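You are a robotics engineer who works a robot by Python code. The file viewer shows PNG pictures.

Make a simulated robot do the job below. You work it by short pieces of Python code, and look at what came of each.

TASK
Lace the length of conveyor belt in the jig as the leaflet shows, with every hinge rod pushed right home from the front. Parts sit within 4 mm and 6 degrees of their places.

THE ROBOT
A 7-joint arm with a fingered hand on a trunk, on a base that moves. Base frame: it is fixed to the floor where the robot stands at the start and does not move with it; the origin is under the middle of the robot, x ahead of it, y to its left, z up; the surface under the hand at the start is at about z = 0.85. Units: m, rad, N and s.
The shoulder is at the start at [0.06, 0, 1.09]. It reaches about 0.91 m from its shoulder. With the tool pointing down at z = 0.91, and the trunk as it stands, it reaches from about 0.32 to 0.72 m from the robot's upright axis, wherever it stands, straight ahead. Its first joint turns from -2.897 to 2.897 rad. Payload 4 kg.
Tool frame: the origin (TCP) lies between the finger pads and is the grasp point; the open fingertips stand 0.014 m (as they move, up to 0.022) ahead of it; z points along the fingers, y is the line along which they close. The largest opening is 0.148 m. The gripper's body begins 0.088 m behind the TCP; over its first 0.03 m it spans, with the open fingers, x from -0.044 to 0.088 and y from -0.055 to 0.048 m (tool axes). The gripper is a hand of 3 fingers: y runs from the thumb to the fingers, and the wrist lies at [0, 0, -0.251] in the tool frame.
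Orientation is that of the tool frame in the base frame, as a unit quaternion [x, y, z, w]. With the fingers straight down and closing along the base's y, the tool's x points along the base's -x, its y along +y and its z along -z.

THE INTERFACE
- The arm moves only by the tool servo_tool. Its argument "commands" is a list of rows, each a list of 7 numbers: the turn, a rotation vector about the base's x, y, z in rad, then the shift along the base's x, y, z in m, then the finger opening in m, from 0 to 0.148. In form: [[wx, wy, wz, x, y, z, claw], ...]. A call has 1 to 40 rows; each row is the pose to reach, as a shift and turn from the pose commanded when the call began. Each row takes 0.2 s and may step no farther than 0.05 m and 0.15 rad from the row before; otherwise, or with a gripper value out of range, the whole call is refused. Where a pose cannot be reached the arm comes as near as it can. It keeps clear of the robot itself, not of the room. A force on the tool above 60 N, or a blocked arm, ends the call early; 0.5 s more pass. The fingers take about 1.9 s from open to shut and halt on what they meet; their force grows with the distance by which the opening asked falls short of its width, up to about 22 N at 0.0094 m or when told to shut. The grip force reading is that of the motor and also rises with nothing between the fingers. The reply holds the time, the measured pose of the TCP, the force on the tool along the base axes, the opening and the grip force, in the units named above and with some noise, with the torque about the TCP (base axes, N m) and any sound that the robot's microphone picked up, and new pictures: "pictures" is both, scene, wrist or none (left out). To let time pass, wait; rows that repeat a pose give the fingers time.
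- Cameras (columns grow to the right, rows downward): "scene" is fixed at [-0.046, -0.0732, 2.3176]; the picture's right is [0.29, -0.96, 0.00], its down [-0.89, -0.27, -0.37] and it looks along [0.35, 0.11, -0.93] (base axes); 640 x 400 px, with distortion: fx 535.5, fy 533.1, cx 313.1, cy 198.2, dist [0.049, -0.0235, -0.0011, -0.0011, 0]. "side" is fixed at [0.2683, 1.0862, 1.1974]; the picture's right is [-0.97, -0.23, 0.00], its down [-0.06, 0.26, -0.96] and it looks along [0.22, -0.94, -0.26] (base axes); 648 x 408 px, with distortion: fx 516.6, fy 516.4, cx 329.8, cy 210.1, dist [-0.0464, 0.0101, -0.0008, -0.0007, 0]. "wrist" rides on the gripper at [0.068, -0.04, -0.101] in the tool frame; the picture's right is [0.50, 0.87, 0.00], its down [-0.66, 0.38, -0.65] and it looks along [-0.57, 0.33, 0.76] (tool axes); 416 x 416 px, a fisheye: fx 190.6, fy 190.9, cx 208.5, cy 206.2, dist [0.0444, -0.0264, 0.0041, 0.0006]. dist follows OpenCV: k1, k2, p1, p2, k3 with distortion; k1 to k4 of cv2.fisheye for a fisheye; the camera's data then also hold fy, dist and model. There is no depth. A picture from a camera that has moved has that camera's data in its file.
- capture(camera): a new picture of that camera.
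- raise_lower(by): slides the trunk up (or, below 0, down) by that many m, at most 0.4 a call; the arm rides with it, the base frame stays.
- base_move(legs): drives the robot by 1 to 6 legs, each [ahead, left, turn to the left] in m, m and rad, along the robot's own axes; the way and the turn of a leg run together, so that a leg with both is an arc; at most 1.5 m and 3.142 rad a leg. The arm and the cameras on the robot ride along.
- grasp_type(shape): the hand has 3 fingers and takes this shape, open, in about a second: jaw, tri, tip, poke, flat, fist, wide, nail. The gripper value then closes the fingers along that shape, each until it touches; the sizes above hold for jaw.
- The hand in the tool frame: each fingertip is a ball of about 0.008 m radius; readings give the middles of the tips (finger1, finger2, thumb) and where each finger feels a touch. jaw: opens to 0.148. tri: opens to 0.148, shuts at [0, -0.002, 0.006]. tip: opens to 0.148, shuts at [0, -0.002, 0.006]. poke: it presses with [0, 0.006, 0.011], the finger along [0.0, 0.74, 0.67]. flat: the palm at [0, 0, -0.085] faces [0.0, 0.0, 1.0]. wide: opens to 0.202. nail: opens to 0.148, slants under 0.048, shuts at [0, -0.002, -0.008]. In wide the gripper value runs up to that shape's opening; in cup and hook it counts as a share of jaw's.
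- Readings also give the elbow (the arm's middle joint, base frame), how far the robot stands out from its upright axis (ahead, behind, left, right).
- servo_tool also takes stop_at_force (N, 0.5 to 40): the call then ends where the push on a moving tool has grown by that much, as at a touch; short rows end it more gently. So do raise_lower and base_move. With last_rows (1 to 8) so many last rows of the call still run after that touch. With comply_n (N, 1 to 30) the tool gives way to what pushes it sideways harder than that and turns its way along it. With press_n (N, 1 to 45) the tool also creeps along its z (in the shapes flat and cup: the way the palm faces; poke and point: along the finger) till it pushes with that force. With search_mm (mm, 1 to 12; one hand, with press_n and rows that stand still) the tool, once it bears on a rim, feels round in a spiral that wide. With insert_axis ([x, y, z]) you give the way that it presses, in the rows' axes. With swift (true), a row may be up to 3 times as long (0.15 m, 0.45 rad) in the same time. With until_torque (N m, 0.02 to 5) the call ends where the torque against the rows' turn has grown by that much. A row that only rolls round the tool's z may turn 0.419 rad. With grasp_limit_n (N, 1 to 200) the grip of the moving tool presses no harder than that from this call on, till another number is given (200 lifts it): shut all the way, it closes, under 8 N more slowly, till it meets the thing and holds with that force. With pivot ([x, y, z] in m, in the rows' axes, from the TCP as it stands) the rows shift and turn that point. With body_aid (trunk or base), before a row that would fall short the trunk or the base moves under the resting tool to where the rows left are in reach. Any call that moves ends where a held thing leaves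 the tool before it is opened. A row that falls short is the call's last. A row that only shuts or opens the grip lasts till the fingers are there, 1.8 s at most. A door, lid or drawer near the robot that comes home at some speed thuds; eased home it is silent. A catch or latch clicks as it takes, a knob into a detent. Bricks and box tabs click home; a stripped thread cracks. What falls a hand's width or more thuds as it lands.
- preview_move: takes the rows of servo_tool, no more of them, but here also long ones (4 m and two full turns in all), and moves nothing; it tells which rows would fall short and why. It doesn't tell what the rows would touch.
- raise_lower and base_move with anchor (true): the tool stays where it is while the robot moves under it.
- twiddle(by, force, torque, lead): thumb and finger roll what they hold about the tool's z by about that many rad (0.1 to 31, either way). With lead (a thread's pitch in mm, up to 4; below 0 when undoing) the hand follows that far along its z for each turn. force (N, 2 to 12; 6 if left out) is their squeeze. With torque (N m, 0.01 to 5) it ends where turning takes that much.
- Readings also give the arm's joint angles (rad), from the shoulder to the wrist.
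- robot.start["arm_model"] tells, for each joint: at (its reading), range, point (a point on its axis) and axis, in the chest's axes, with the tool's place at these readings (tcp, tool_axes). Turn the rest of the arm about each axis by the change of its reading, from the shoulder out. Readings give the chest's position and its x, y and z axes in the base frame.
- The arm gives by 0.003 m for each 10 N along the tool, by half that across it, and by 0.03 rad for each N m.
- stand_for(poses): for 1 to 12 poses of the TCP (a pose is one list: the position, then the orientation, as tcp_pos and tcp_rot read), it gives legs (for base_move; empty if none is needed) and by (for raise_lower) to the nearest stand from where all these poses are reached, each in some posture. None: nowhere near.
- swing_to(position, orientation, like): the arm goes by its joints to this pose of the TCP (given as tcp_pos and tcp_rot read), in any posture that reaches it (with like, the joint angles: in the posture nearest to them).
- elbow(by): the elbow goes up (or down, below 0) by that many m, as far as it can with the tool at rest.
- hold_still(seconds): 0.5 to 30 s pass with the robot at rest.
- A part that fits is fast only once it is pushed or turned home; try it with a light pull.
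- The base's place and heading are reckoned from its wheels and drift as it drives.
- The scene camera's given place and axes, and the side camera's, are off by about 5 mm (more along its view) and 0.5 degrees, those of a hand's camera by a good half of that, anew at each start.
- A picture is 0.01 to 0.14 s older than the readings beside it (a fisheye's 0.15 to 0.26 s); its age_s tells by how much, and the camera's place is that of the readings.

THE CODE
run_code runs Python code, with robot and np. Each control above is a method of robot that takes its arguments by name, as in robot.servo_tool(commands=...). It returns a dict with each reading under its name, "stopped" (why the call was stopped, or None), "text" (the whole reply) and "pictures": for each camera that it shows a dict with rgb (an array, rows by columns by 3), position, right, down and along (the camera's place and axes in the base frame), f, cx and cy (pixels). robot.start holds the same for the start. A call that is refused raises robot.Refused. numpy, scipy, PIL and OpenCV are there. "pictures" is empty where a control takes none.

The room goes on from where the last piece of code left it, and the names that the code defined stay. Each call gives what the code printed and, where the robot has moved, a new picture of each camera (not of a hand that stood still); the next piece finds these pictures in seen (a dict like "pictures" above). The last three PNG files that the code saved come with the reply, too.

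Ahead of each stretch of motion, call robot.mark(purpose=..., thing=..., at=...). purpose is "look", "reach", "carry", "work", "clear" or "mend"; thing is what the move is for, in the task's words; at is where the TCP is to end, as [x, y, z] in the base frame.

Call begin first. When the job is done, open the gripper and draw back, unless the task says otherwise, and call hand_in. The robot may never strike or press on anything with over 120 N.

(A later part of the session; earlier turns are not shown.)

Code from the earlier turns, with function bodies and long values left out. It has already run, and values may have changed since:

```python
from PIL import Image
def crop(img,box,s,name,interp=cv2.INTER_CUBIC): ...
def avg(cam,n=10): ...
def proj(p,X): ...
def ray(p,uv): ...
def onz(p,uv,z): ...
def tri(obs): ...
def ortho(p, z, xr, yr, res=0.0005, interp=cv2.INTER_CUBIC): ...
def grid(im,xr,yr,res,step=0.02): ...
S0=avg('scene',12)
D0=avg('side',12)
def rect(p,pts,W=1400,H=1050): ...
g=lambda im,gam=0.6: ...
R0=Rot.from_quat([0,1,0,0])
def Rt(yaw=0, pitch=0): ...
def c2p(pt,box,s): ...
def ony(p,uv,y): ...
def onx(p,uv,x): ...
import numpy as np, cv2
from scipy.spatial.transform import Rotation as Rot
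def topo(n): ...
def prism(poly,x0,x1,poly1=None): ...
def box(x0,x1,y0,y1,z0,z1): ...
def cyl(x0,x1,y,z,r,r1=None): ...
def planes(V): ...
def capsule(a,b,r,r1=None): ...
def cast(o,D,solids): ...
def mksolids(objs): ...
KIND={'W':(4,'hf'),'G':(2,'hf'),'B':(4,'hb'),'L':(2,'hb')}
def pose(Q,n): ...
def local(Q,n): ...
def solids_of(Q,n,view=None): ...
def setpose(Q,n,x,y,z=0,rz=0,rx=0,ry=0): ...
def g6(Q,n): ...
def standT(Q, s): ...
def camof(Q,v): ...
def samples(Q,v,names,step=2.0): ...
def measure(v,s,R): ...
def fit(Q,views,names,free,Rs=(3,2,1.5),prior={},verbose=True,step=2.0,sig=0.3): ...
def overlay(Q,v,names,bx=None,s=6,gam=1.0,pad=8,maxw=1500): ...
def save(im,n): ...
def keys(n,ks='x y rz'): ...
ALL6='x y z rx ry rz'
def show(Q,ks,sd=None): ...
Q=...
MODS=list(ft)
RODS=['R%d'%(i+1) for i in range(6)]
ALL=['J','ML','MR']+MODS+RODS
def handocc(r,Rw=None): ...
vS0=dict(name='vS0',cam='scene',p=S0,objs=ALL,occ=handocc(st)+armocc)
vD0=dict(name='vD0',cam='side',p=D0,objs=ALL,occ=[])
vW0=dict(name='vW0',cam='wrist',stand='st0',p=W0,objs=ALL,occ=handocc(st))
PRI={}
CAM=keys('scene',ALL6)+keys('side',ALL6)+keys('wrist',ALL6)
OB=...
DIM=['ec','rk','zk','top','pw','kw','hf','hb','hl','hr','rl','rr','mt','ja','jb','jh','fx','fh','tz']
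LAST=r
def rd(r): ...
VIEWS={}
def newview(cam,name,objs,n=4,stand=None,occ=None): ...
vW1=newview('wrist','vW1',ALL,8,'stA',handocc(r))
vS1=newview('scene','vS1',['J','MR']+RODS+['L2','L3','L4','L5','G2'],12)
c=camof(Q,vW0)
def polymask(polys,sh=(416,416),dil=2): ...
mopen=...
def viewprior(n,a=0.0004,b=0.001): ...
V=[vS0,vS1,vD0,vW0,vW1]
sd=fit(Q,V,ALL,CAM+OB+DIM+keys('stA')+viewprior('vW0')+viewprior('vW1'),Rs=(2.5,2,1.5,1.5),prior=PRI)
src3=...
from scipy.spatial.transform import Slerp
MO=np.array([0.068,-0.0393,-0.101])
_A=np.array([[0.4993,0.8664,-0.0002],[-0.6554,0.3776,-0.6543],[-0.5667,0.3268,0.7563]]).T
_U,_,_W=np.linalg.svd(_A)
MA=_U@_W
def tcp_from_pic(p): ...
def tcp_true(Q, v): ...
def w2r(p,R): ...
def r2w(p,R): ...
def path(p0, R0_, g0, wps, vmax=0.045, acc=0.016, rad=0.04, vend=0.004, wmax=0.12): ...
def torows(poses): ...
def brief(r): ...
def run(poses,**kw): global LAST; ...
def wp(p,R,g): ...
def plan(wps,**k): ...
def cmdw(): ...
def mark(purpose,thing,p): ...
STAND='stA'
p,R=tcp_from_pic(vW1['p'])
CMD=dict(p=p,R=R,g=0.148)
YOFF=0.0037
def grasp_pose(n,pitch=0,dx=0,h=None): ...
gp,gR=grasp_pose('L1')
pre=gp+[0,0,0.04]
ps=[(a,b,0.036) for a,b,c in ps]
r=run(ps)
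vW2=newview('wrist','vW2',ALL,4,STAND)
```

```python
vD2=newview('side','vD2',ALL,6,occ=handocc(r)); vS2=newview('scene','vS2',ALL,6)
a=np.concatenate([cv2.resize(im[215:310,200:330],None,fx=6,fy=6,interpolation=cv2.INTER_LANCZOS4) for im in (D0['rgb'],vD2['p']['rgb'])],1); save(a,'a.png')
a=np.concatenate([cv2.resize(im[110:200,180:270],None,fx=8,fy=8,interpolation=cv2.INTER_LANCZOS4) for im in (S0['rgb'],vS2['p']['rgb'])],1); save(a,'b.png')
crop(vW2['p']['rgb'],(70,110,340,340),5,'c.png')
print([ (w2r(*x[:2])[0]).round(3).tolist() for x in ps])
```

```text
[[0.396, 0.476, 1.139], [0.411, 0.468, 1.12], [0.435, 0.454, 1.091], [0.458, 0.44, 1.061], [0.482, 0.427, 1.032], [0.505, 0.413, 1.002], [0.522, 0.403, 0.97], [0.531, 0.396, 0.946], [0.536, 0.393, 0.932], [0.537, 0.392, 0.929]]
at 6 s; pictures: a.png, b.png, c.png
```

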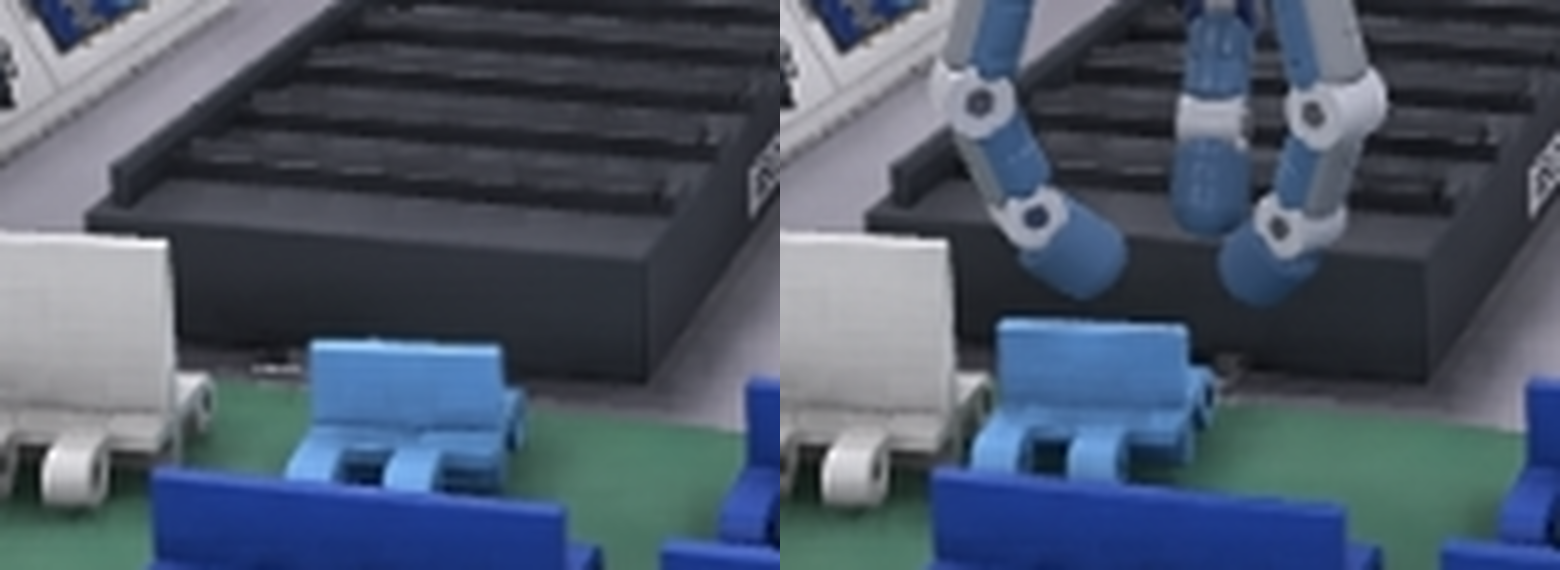

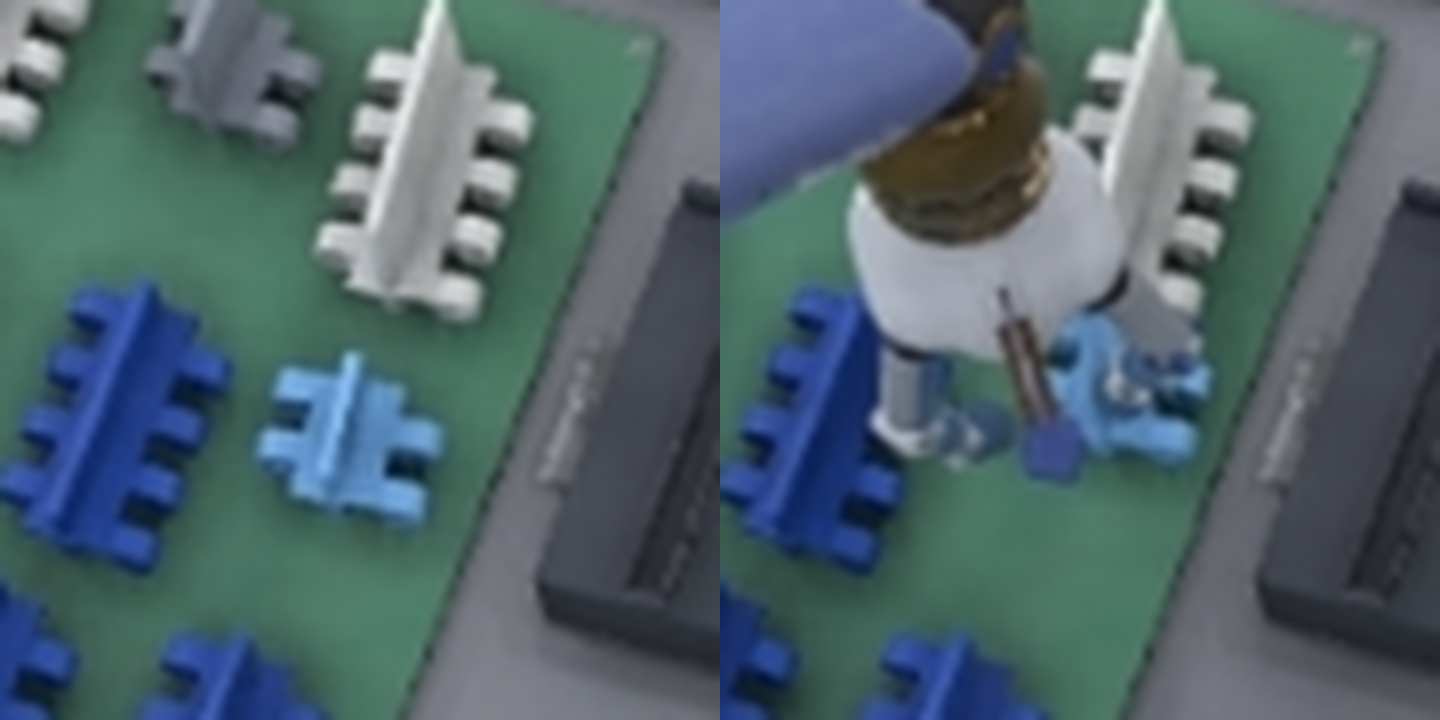

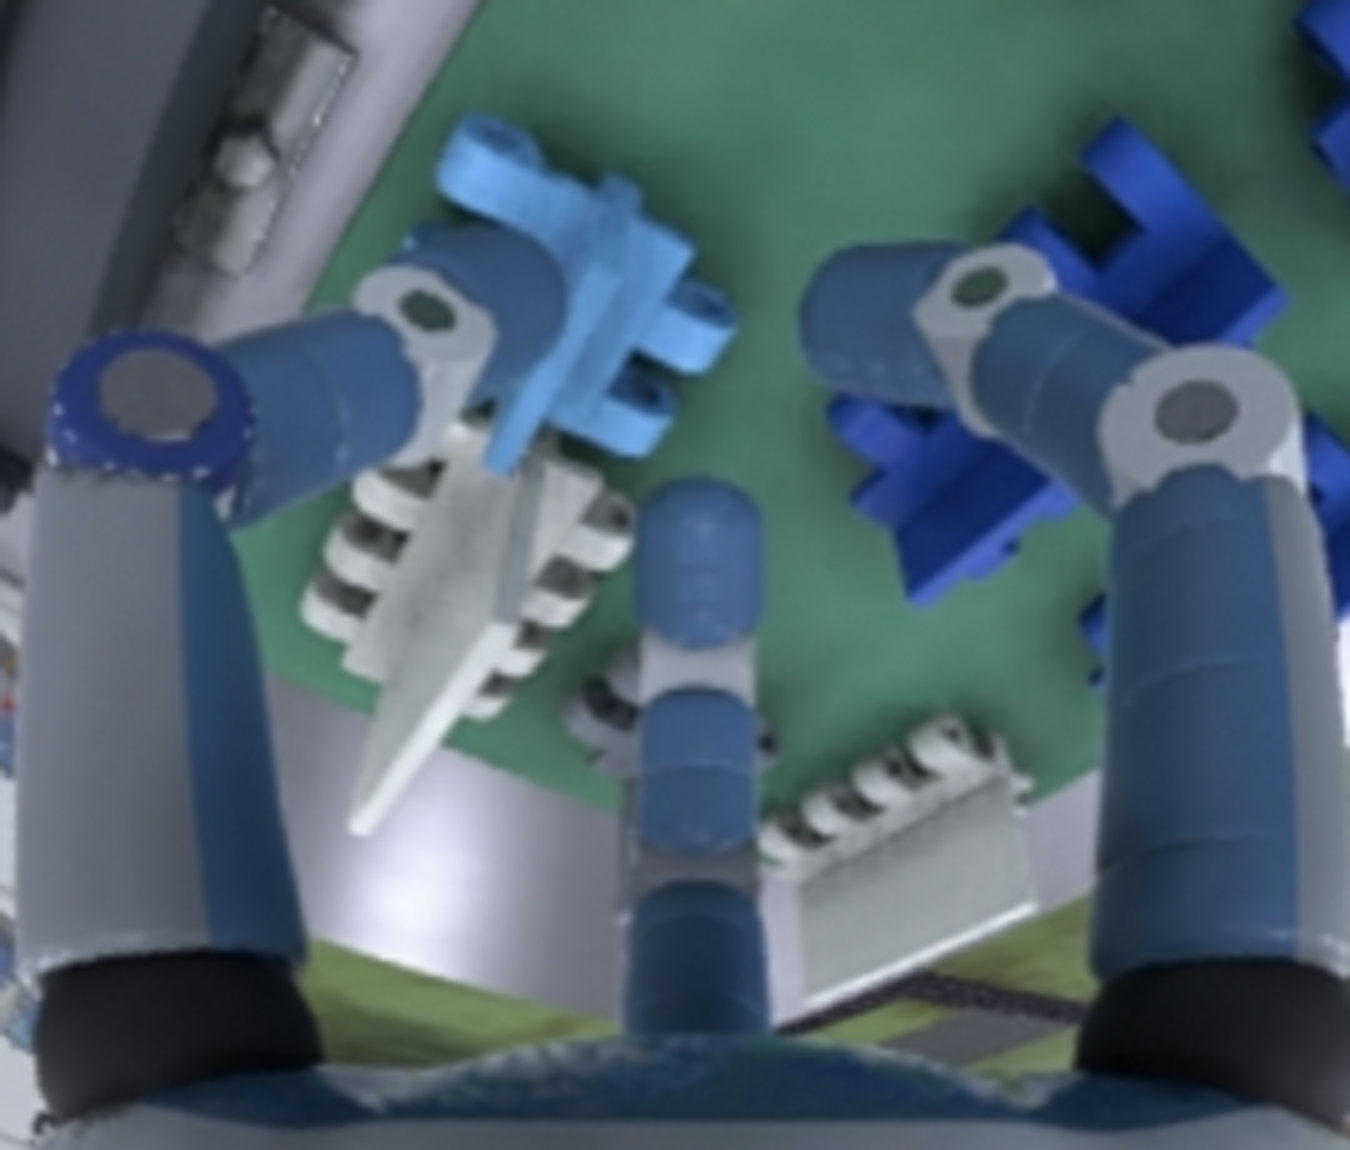

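```python
m36=polymask([np.array(a)/5+(70,110) for a in ([(400,262),(470,222),(545,228),(572,290),(555,370),(470,425),(400,472),(240,528),(275,700),(308,945),(330,1060),(625,1030),(622,780),(635,510),(665,478),(735,478),(768,520),(772,1030),(1075,1060),(1090,960),(1108,520),(985,440),(935,408),(830,390),(797,330),(810,265),(850,240),(1020,240),(1060,290),(1170,345),(1260,348),(1305,420),(1350,560),(1360,1100),(1420,1300),(1380,1530),(0,1530),(-10,1250),(30,1100),(10,900),(35,480),(50,370),(110,328),(230,342),(352,305)],)],dil=2)
vW2['mask']=m36
Q['L1.x']+=0.024;Q['L1.y']-=0.02
fit(Q,[vW2,vD2],['L1'],keys('L1'),Rs=(6,4,3))
oth=[n for n in ALL if n!='L1']
for v in V: v['objs']=[n for n in v['objs'] if n!='L1']
V=[vS0,vS1,vD0,vW0,vW1,vW2,vD2]
VP=viewprior('vW0')+viewprior('vW1')+viewprior('vW2')
sd=fit(Q,V,ALL,CAM+OB+DIM+keys('stA')+VP,Rs=(2.5,2,1.5),prior=PRI)
show(Q,CAM,sd);show(Q,DIM,sd);show(Q,keys('stA')+VP,sd)
for n in ['J','L1','W2']: show(Q,keys(n),sd)
tp,tR=tcp_true(Q,vW2); print(tp,cmdw()[0])
cw,cs=camof(Q,vW2),camof(Q,vD2)
def S_(u,v): return c2p((u-780,v),(200,215),6)
def W_(u,v): return c2p((u,v),(70,110),5)
for nm,a,b in (('thumb tip',(1210,203),(512,288)),('f1 tip',(1254,270),(872,316)),('f2 tip',(1088,260),(700,540)),('thumb dj',(1212,117),(440,355)),('f1 dj',(1297,222),(965,345)),('f2 dj',(1022,215),(698,665)),('f1 mj',(1338,105),(1180,500)),('f2 mj',(968,95),(698,868))):
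    X,e=tri([(cs,S_(*a)),(cw,W_(*b))]); x=tR.inv().apply(X-tp); print(nm,(x*1000).round(1),'r',round(1000*np.hypot(*x[:2]),1),e)
save(overlay(Q,vW2,ALL,bx=(0,0,416,330),s=4),'a.png')
```

```text
n 345 wmed px 1.03
n 24470 wmed px 0.15
scene.x=-1.05(2.30)  scene.y=2.98(2.35)  scene.z=1.27(1.67)  scene.rx=2.16(1.23)  scene.ry=3.06(1.22)  scene.rz=-3.06(1.88)  side.x=1.79(2.38)  side.y=0.03(1.52)  side.z=-1.03(1.66)  side.rx=1.17(0.19)  side.ry=1.68(1.95)  side.rz=-0.18(0.59)  wrist.x=0.18(1.59)  wrist.y=-0.07(1.55)  wrist.z=-0.52(1.53)  wrist.rx=-7.92(0.80)  wrist.ry=-0.44(1.42)  wrist.rz=-6.31(1.60)
ec=0.44(0.04)  rk=7.77(0.04)  zk=8.91(0.09)  top=16.47(0.09)  pw=16.13(0.06)  kw=11.86(0.05)  hf=64.45(0.11)  hb=38.43(0.08)  hl=11.70(0.54)  hr=5.37(0.19)  rl=149.27(0.66)  rr=3.07(0.06)  mt=4.80(0.08)  ja=85.94(0.13)  jb=194.23(0.13)  jh=38.94(0.11)  fx=73.70(0.27)  fh=13.77(0.28)  tz=850.02(1.50)
stA.x=-4.31(0.92)  stA.y=-7.75(0.68)  stA.rz=-1.97(1.31)  vW0.x=-0.02(0.40)  vW0.y=0.15(0.35)  vW0.z=-0.14(0.34)  vW0.rx=0.52(0.79)  vW0.ry=-0.29(0.85)  vW0.rz=-0.13(0.88)  vW1.x=0.31(0.33)  vW1.y=0.60(0.33)  vW1.z=-0.36(0.30)  vW1.rx=-2.15(0.77)  vW1.ry=-0.47(0.74)  vW1.rz=-1.36(0.74)  vW2.x=-0.28(0.33)  vW2.y=-0.76(0.32)  vW2.z=0.48(0.29)  vW2.rx=1.13(0.75)  vW2.ry=0.74(0.74)  vW2.rz=1.09(0.71)
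J.x=576.13(1.64)  J.y=93.71(1.65)  J.rz=0.66(2.08)
L1.x=555.54(1.65)  L1.y=353.84(1.66)  L1.rz=208.66(7.01)
W2.x=642.86(1.66)  W2.y=387.95(1.69)  W2.rz=91.38(2.72)
[0.52945098 0.37911058 0.92839206] [0.53027613 0.37796811 0.92868986]
thumb tip [  2.4 -29.7   5.3] r 29.8 [array([0.8, 0.5]), array([-0.9,  2.1])]
f1 tip [22.7 13.7  6.8] r 26.5 [array([0.5, 0.2]), array([-0.5,  1. ])]
f2 tip [-21.3  13.7   5.1] r 25.4 [array([-0.4, -0.4]), array([ 0.5, -1. ])]
thumb dj [  2.9 -35.3 -16.3] r 35.4 [array([1.1, 0.8]), array([-1.6,  3.7])]
f1 dj [33.4 17.7 -8.5] r 37.8 [array([-0.5, -0.2]), array([ 0.6, -1.2])]
f2 dj [-35.1  21.1  -8.3] r 40.9 [array([-0., -0.]), array([ 0., -0.])]
f1 mj [ 45.3  25.2 -42. ] r 51.8 [array([-0.8, -0.4]), array([ 1.3, -2.5])]
f2 mj [-45.   26.3 -39.7] r 52.2 [array([0.5, 0.9]), array([-0.7,  1.9])]
at 6 s; pictures: a.png
```

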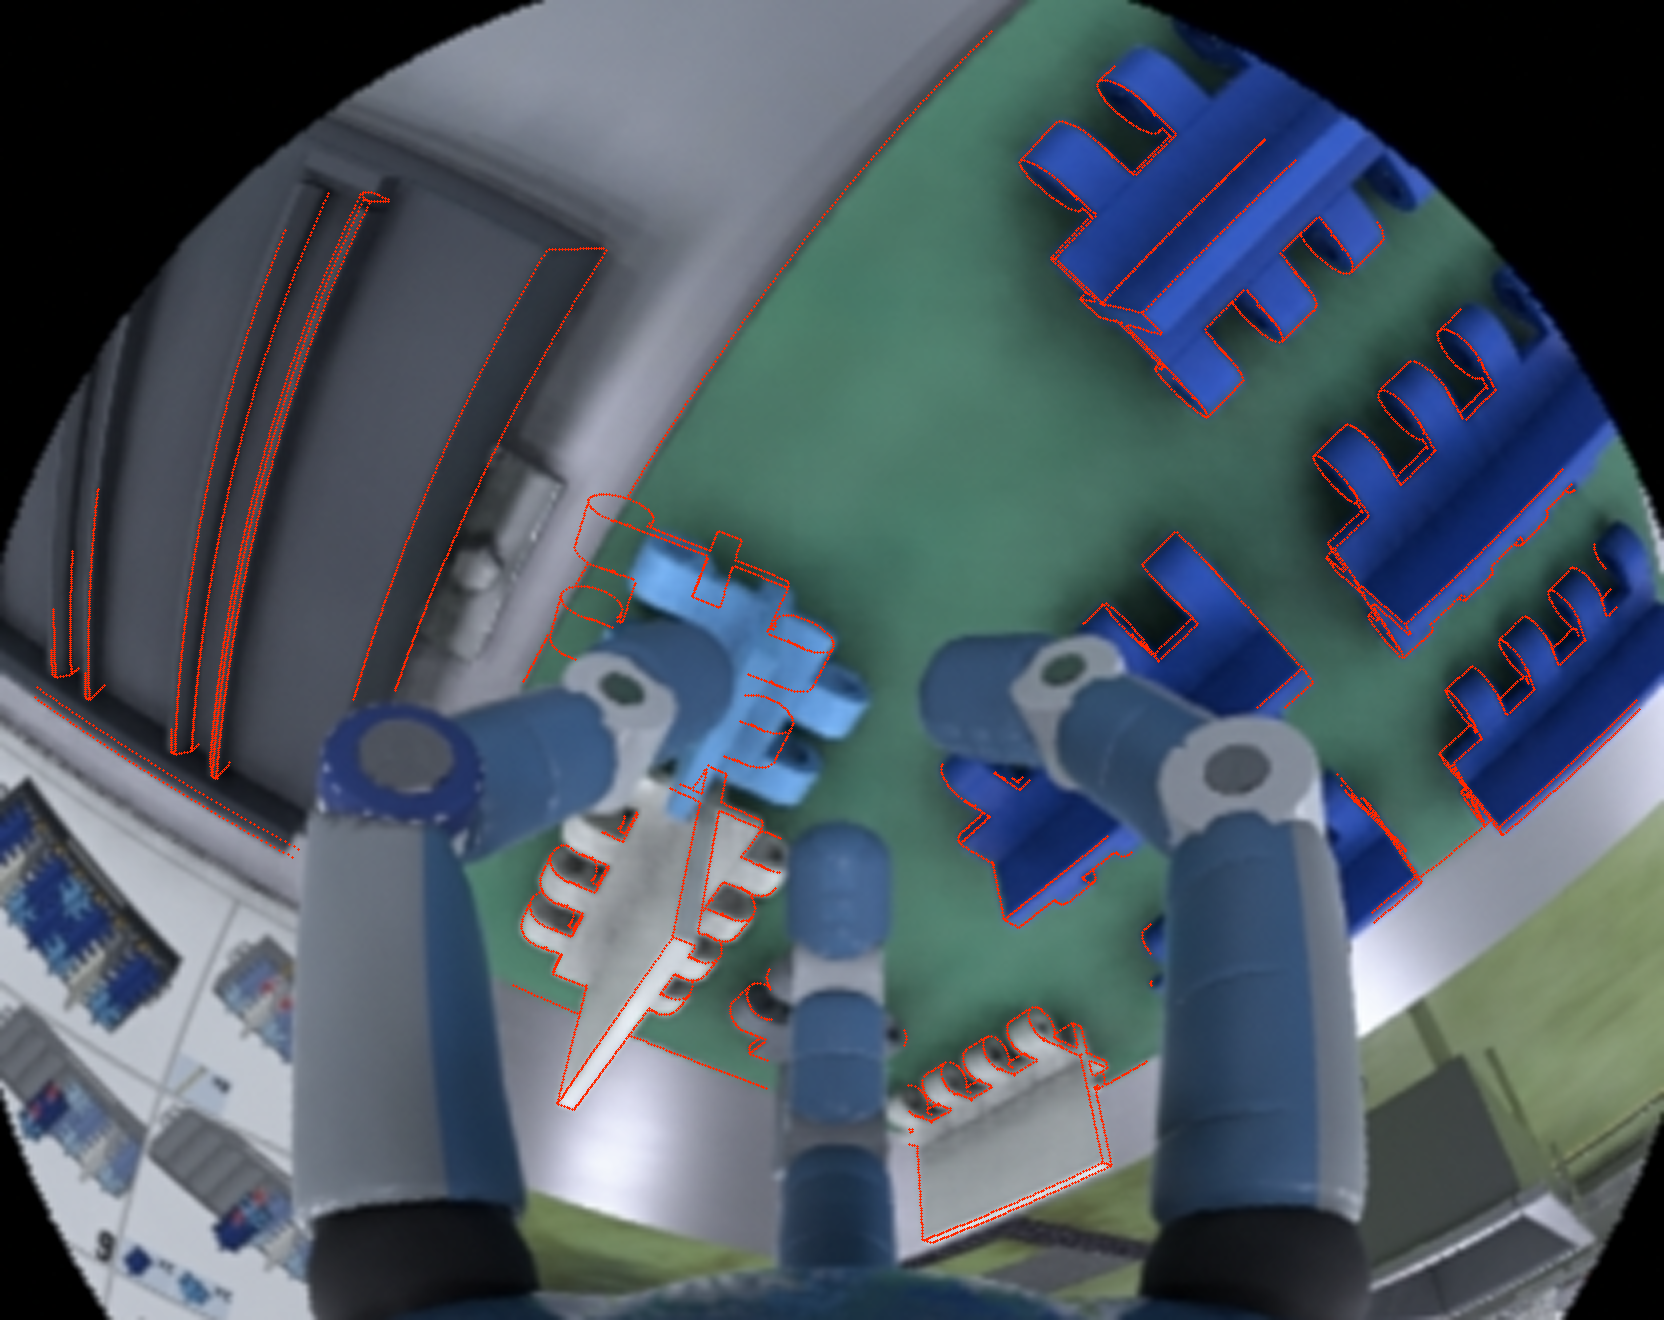

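```python
a,e=tri([(cs,S_(1000,322)),(cw,W_(497,470))]); print(a,e)
b=onz(cs,S_(1186,327),a[2])[0]; print(b, onz(cw,W_(600,280),a[2]))
setpose(Q,'L1',a[0]-0.025,a[1]-0.002,0,0.1)
sd=fit(Q,[vW2,vD2],['L1'],keys('L1'),Rs=(4,3,2,1.5)); show(Q,keys('L1'),sd)
save(overlay(Q,vW2,['L1'],pad=20,maxw=900),'a.png'); save(overlay(Q,vD2,['L1'],pad=15,maxw=900),'b.png')
crop(g(vW2['p']['f32'],0.55),(0,10,150,215),7,'c.png')
```

```text
[0.58322149 0.37163031 0.89327109] [array([0.3, 0.3]), array([-0.3,  0.6])]
[0.53478886 0.36270809 0.89327109] [[0.5364202  0.36492336 0.89327109]]
n 336 wmed px 0.14
L1.x=558.98(0.08)  L1.y=368.33(0.09)  L1.rz=125.03(3.09)
at 6 s; pictures: a.png, b.png, c.png
```

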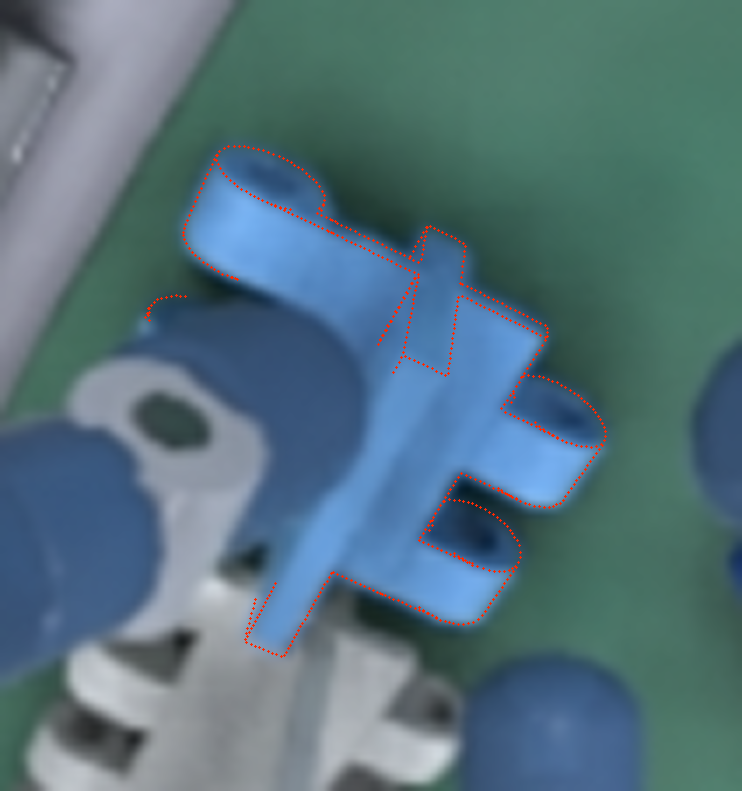

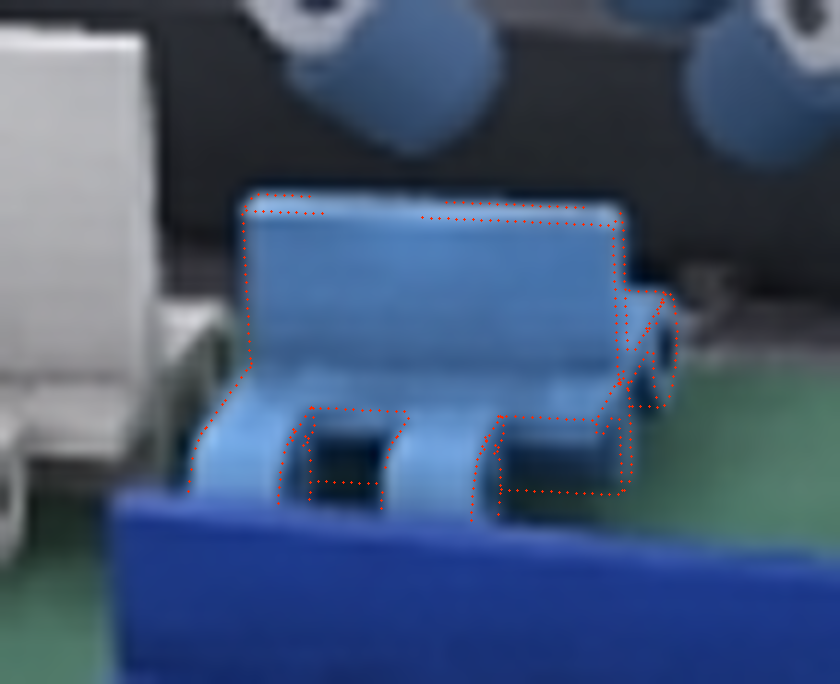

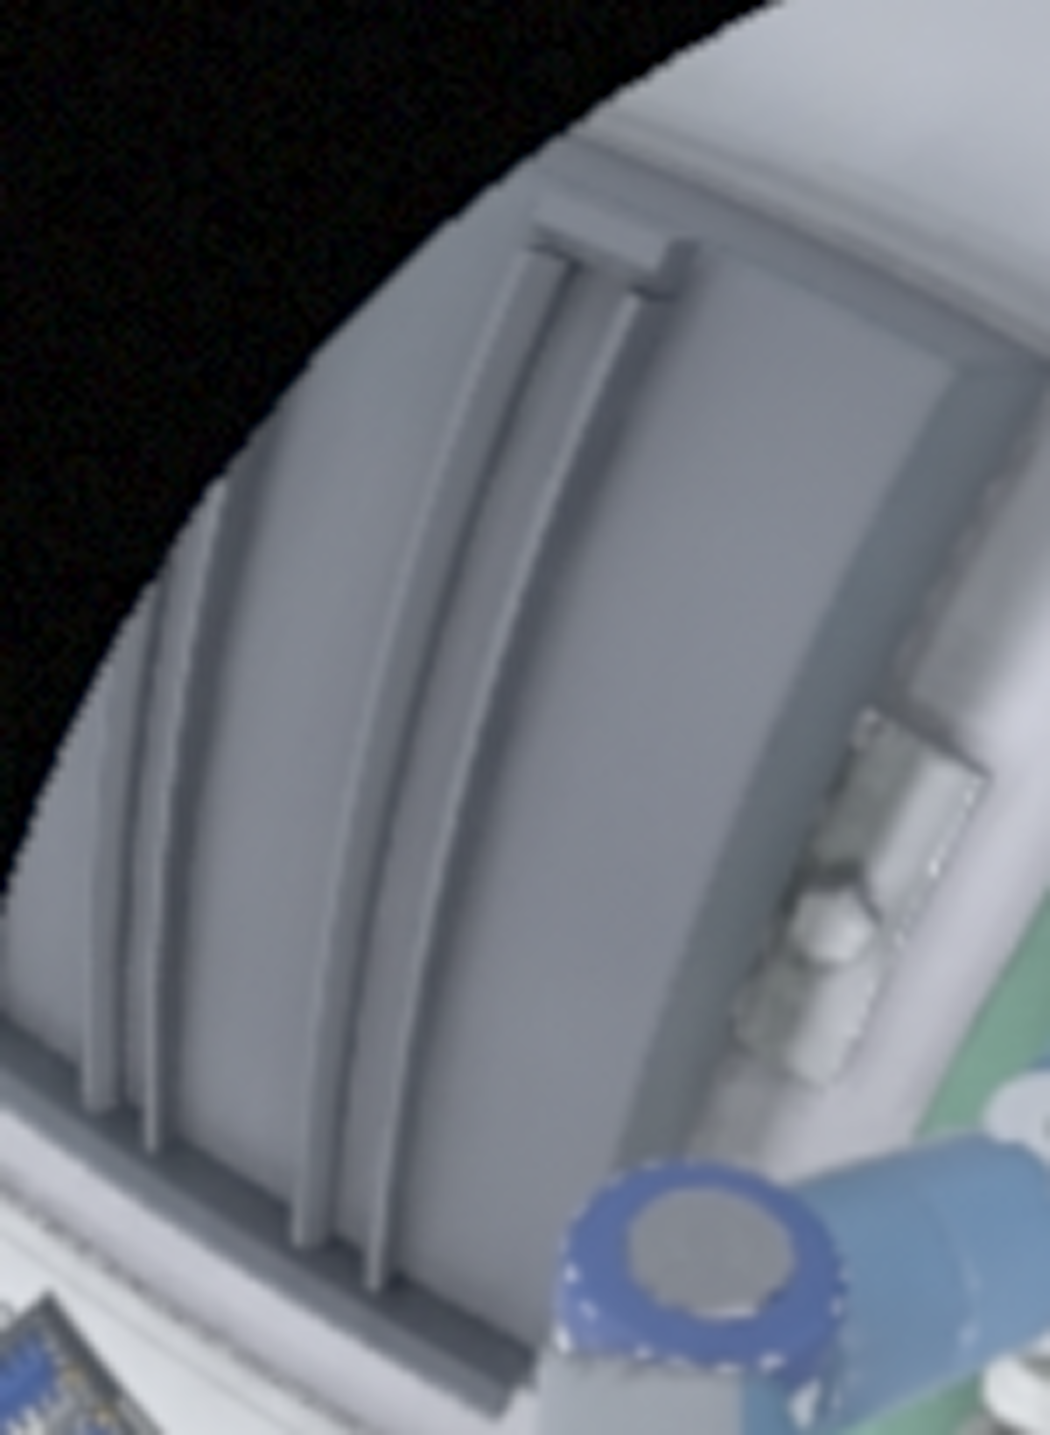

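```python
YOFF=0.005
def resid(v):
    tp,tR=tcp_true(Q,v); cp,cR=cmdw(); return tp-cp,tR*cR.inv()
ep,eR=resid(vW2); print(ep,eR.as_rotvec())
gp,gR=grasp_pose('L1',dx=-0.008); gp=gp-ep; gR=eR.inv()*gR
ps=plan([wp(gp+[0,0,0.026],gR,0.036),wp(gp,gR,0.036)],rad=0.01,acc=0.01)
ps+= [(ps[-1][0],ps[-1][1],0.0)]
mark('reach','short light-blue module',gp)
r=run(ps,grasp_limit_n=14)
vW3=newview('wrist','vW3',ALL,4,STAND); vD3=newview('side','vD3',ALL,4)
print(tcp_from_pic(vW3['p'])[0]-CMD['p'],(tcp_from_pic(vW3['p'])[1]*CMD['R'].inv()).as_rotvec())
save(overlay(Q,vW3,ALL,bx=(0,0,416,330),s=4),'a.png'); save(overlay(Q,vD3,['L1'],pad=25,maxw=900),'b.png')
```

```text
[-0.00082515  0.00114247 -0.00029779] [ 0.00286402 -0.00023867 -0.00448741]
t=8.7 stop: None tcp [0.5541, 0.3802, 0.8907] F [0.6, 0.5, 0.6] T [0.03, -0.02, 0.0] w 0.0077 gf 14.5 tips [[0.0069, 0.0049, 0.0062], [-0.0093, 0.0071, 0.0052], [0.0002, -0.013, 0.0057]]
   | touch: [[0.0072, -0.0008, 0.0059], [-0.0092, -0.0011, 0.0049], [0.0, -0.0066, 0.0065]]
   | joints allow a turn about the tool's z of: [5.585, -2.094]
[-0.00178522  0.00076866  0.00163928] [ 0.00303954  0.00060127 -0.00502684]
at 9 s; pictures: scene, wrist, side, a.png, b.png
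```

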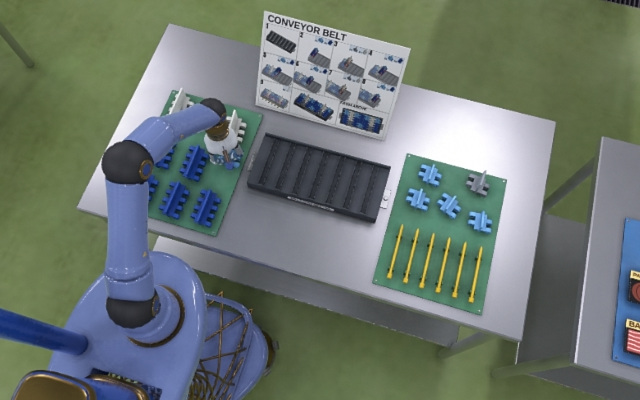

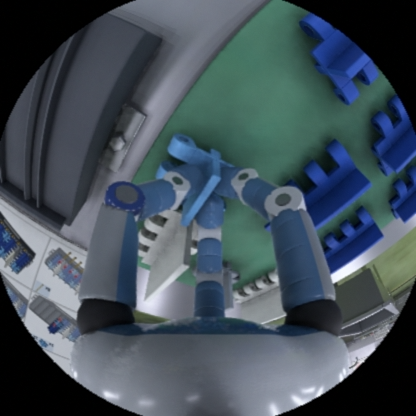

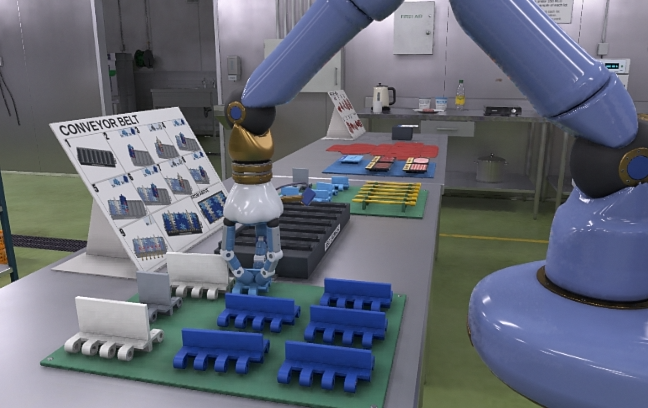

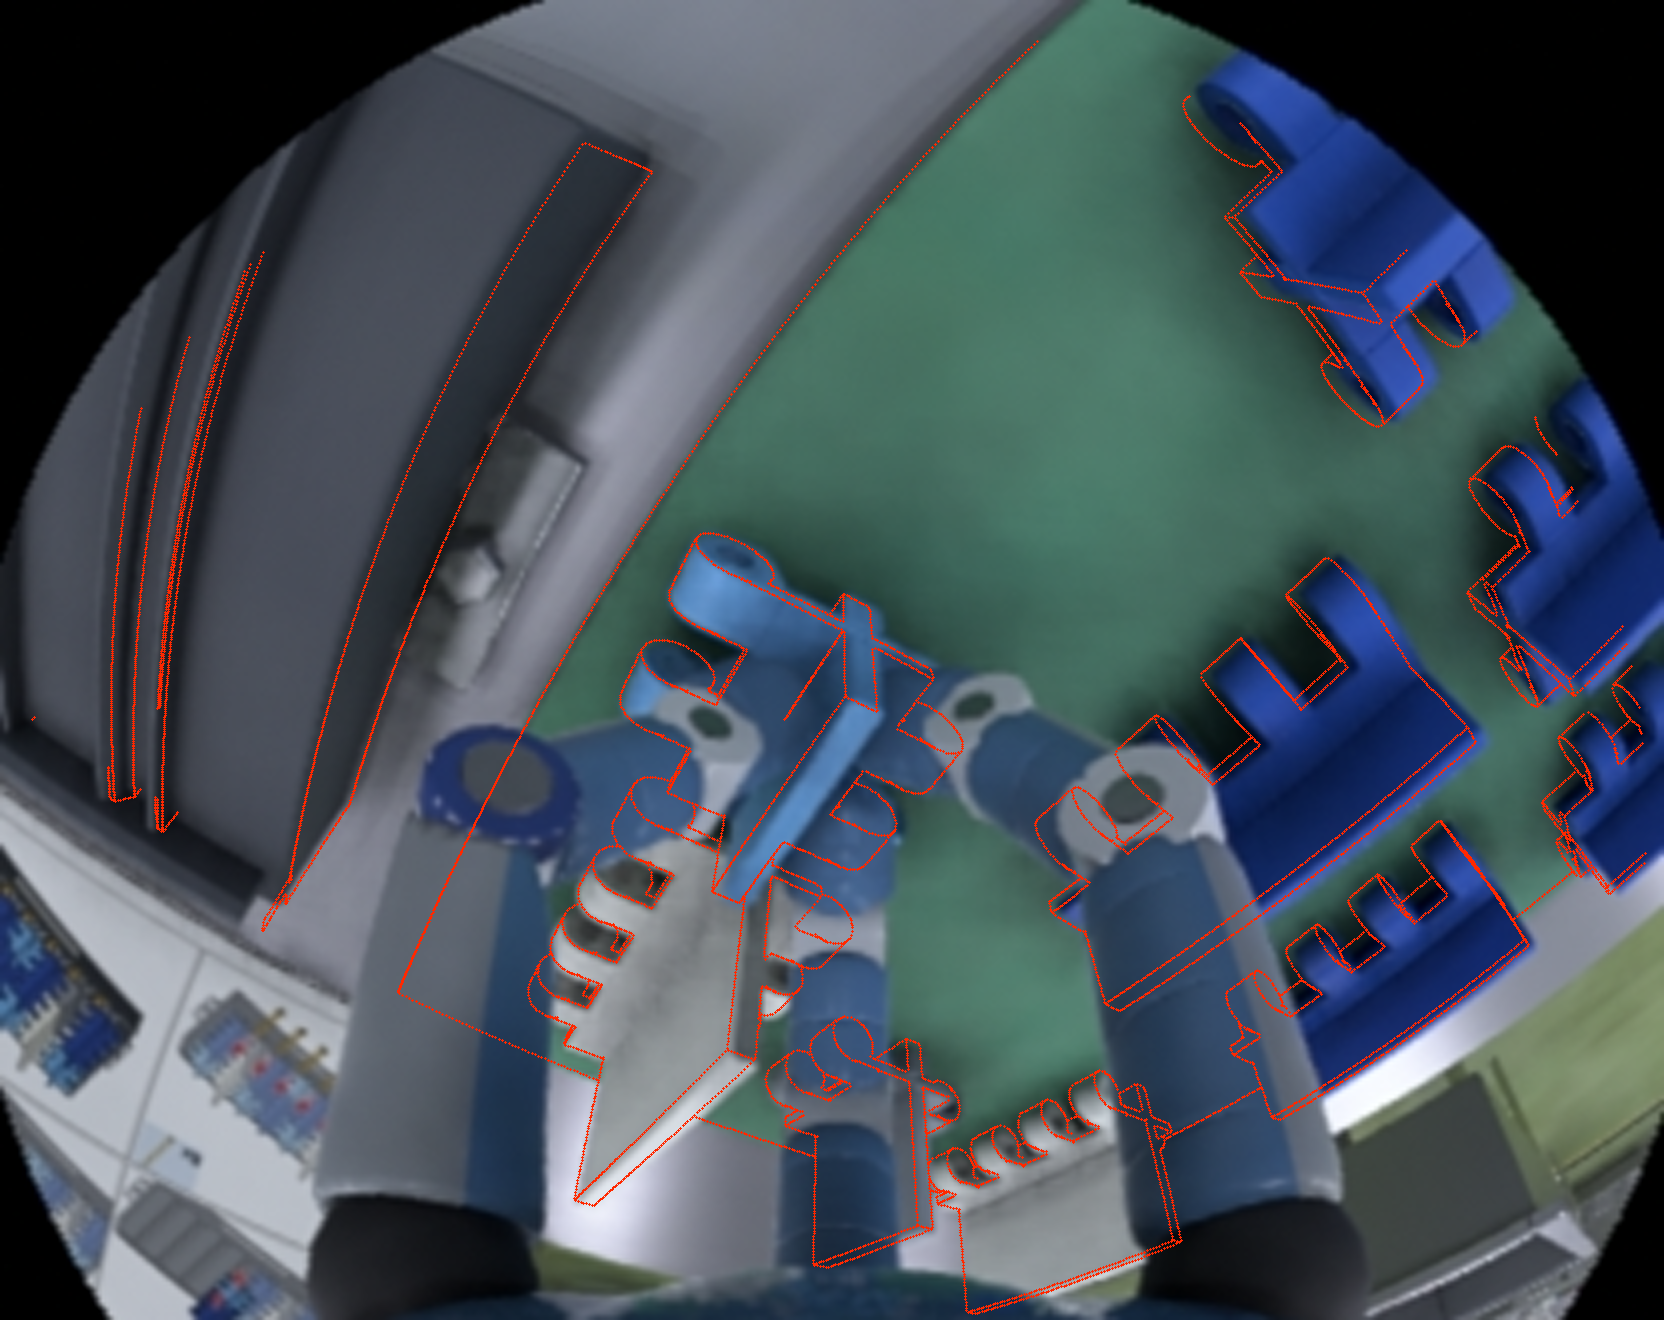

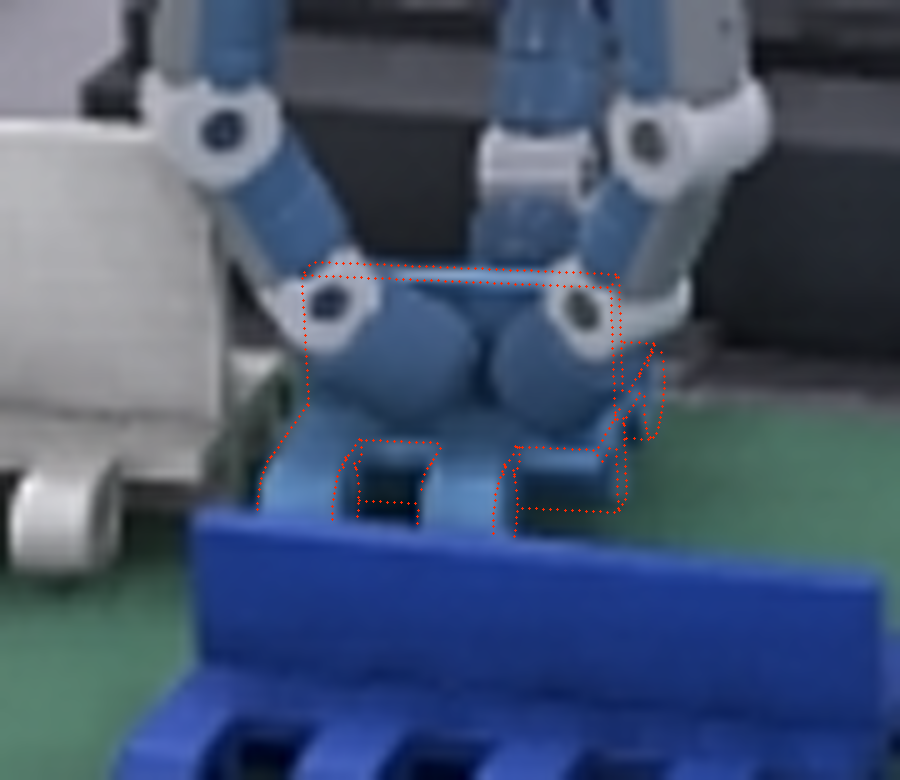

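```python
s=open('geo2.py').read()
s=s.replace("for a in r: ok&=a[1]!=nocc","for a in r: ok&=(a[1]!=nocc)|(a[0]>dist+0.001)")
s=s.replace("            for s in (1,-1):\n                S.append(prism([(y+s*Q['co']","            S.append(box(Q['sx0'],Q['sx1'],y-Q['sw'],y+Q['sw'],-0.001,Q['sh']))\n            for s in (1,-1):\n                S.append(prism([(y+s*Q['co']")
open('geo2.py','w').write(s); exec(s)
Q.update(sx0=-0.085,sx1=-0.0805,sw=0.0085,sh=0.007,cx0=-0.080)
mgrip=polymask([np.array(a)/4 for a in ([(415,780),(440,735),(500,722),(550,738),(655,712),(690,690),(765,735),(745,800),(640,850),(560,890),(550,1230),(545,1270),(775,1270),(785,930),(890,905),(905,1270),(1130,1270),(1120,1180),(1065,880),(960,790),(920,730),(950,680),(1020,668),(1040,715),(1110,748),(1200,750),(1230,850),(1345,1200),(1420,1400),(1400,1664),(270,1664),(280,1380),(310,1190),(400,830)],)],dil=2)
def tipocc(r,tp,tR):
    S=[]
    for i,tip in enumerate(r['fingertips']):
        a=(np.pi/6,5*np.pi/6,-np.pi/2)[i]; u=np.array([np.cos(a),np.sin(a),0]); tip=np.array(tip); rr=tip@u
        d=u*(rr+ (0.0195 if rr<0.016 else 0.016 if i<2 else 0.011))+[0,0,(-0.005 if rr<0.016 else -0.008) if i<2 else -0.012]
        S.append(capsule(d,tip+u*0.003,0.0105))
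    return [tR.apply(V)+tp for V in S]
def wview(name,objs,mask,n=4):
    v=newview('wrist',name,objs,n,STAND); v['mask']=mask; v['r']=LAST; v['cmd']=dict(CMD); v['occ']=tipocc(LAST,*tcp_true(Q,v)); return v
vW3['mask']=mgrip; vW3['occ']=tipocc(LAST,*tcp_true(Q,vW3)); vW3['cmd']=dict(CMD)
oth=[n for n in ALL if n!='L1']
sd=fit(Q,[vW3],oth,viewprior('vW3',0.0015,0.003),Rs=(4,3,2),prior=PRI); show(Q,keys('vW3',ALL6),sd)
# held part gets its own name
setpose(Q,'L1h',Q['L1.x'],Q['L1.y'],Q['tz']+Q['mt'],Q['L1.rz']); v3=dict(vW3,objs=oth+['L1h'])
sd=fit(Q,[v3],['L1h'],keys('L1h'),Rs=(3,2,1.5)); show(Q,keys('L1h',ALL6),sd)
def mpose(n):
    R,t=pose(Q,n)
    if Q.get(n+'.onmat'): t=t+[0,0,Q['tz']+Q['mt']]
    return t,Rot.from_matrix(R)
def inhand(n,v):
    tp,tR=tcp_true(Q,v); t,R=mpose(n); return tR.inv().apply(t-tp),tR.inv()*R
IH=inhand('L1h',vW3); print('in hand',IH[0].round(4),(IH[1]*R0.inv()).as_rotvec().round(4),resid(vW3)[0],resid(vW3)[1].as_rotvec())
XB=-0.0033
def slot(row,n,back,dz=0):
    m=KIND[n[0]][0]; x=XB+(1 if back else -1)*(6-m)*Q['kp']/2; Rz=Rot.from_euler('z',Q['J.rz'])
    return np.array([Q['J.x'],Q['J.y'],Q['tz']+Q['jh']+dz])+Rz.apply([x,(4-row)*Q['pitch'],0]),Rz
def tcp_for(t,R,IH): tR=R*IH[1].inv(); return t-tR.apply(IH[0]),tR
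hp,hR=tcp_for(*slot(1,'L1',True,0.020),IH); print(hp,hR.as_quat())
cp,cR=cmdw()
ps=plan([wp(cp+[-0.008,-0.006,0.085],cR,0),wp(hp+[0,0,0.035],hR,0),wp(hp,hR,0)],rad=0.03)
print([r2w(*x[:2])[0].round(3).tolist() for x in ps])
mark('carry','short light-blue module',hp-[0,0,0.02])
r=run(ps)
```

```text
n 1931 wmed px 0.23
vW3.x=-1.28(0.10)  vW3.y=-0.48(0.12)  vW3.z=3.22(0.05)  vW3.rx=-1.75(0.65)  vW3.ry=1.21(0.44)  vW3.rz=-0.20(0.33)
n 201 wmed px 0.25
L1h.x=559.17(0.09)  L1h.y=369.08(0.07)  L1h.z=854.82  L1h.rx=0.00  L1h.ry=0.00  L1h.rz=151.20(3.04)
in hand [-0.007  -0.0041  0.0343] [ 0.0018  0.0003 -0.0258] [ 0.00042342  0.00103843 -0.00096999] [ 0.00472618 -0.00031738 -0.00407489]
[0.6165745  0.25033882 0.94328698] [1.25520658e-02 9.99920785e-01 9.16408293e-04 1.69210366e-04]
[[0.55, 0.37, 0.901], [0.548, 0.369, 0.927], [0.547, 0.362, 0.965], [0.565, 0.33, 0.976], [0.587, 0.297, 0.977], [0.607, 0.266, 0.977], [0.617, 0.25, 0.962], [0.617, 0.25, 0.947], [0.617, 0.25, 0.943]]
t=10.9 stop: None tcp [0.6206, 0.2596, 0.9428] F [-0.1, 0.0, 0.4] T [-0.01, 0.02, 0.02] w 0.0071 gf 13.7 tips [[0.0071, 0.0036, 0.005], [-0.0054, 0.0038, 0.004], [0.0008, -0.0119, 0.0057]]
   | touch: [[0.0052, -0.0003, 0.0051], [-0.0035, 0.0011, 0.0043], [0.0001, -0.0071, 0.005]]
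   | joints allow a turn about the tool's z of: [5.236, -1.571]
at 11 s; pictures: scene, wrist, side
```

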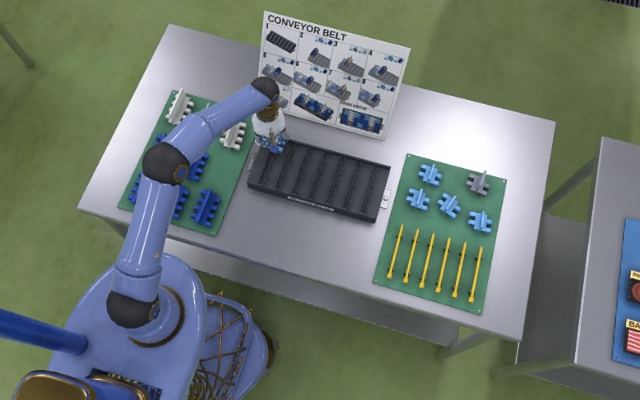

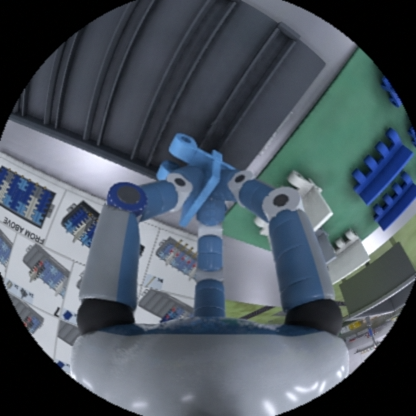

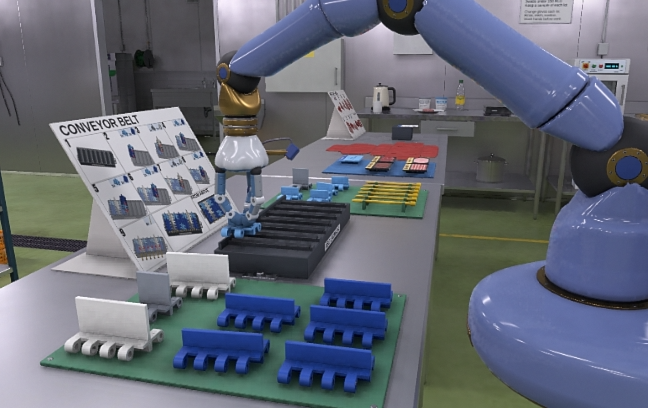

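```python
def wview(name,objs,mask,n=4):
    v=newview('wrist',name,objs,n,STAND); v['mask']=mask; v['r']=LAST; v['cmd']=dict(CMD); usecmd(v); v['occ']=tipocc(LAST,*tcp_true(Q,v)); return v
def usecmd(v):
    if 'p0' not in v: v['p0']=dict(v['p'])
    c=v['cmd']; A=c['R'].as_matrix()@MA; v['p']=dict(v['p'],position=c['p']+c['R'].apply(MO),right=A[:,0],down=A[:,1],along=A[:,2])
def sethand(n,v,IH):
    tp,tR=tcp_true(Q,v); t=tp+tR.apply(IH[0]); e=(tR*IH[1]).as_euler('xyz'); setpose(Q,n,*t,rz=e[2],rx=e[0],ry=e[1]); Q[n+'.onmat']=0
vW4=wview('vW4',oth+['L1h'],mgrip,6)
sd=fit(Q,[vW4],oth,viewprior('vW4',0.0015,0.005),Rs=(4,3,2),prior=PRI); show(Q,keys('vW4',ALL6),sd)
print('resid',resid(vW4)[0],resid(vW4)[1].as_rotvec())
sethand('L1h',vW4,IH); show(Q,keys('L1h',ALL6))
vD4=newview('side','vD4',oth+['L1h'],6,occ=tipocc(LAST,*tcp_true(Q,vW4)))
sd=fit(Q,[vW4,vD4],['L1h'],keys('L1h',ALL6),Rs=(3,2,1.5,1.5)); show(Q,keys('L1h',ALL6),sd)
print(slot(1,'L1',True,0.02)[0])
save(overlay(Q,vW4,oth+['L1h'],bx=(0,0,416,270),s=4,gam=0.7),'a.png'); save(overlay(Q,vD4,['L1h','J'],bx=(200,195,320,285),s=10,gam=0.7),'b.png')
crop(g(vW4['p']['f32'],0.6),(60,0,340,220),6,'c.png')
```

```text
n 2740 wmed px 0.34
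vW4.x=-1.30(0.13)  vW4.y=1.62(0.16)  vW4.z=0.70(0.11)  vW4.rx=-3.90(0.88)  vW4.ry=4.15(0.54)  vW4.rz=-0.48(0.37)
resid [0.00218642 0.0003112  0.00083781] [ 0.00433334 -0.00207309  0.0030959 ]
L1h.x=625.80  L1h.y=246.62  L1h.z=909.79  L1h.rx=4.33  L1h.ry=-2.08  L1h.rz=3.75
n 283 wmed px 0.28
L1h.x=625.52(0.18)  L1h.y=247.50(0.15)  L1h.z=910.01(0.23)  L1h.rx=38.13(4.65)  L1h.ry=28.31(7.47)  L1h.rz=-9.86(3.43)
[0.62353162 0.2461399  0.90895918]
at 11 s; pictures: a.png, b.png, c.png
```

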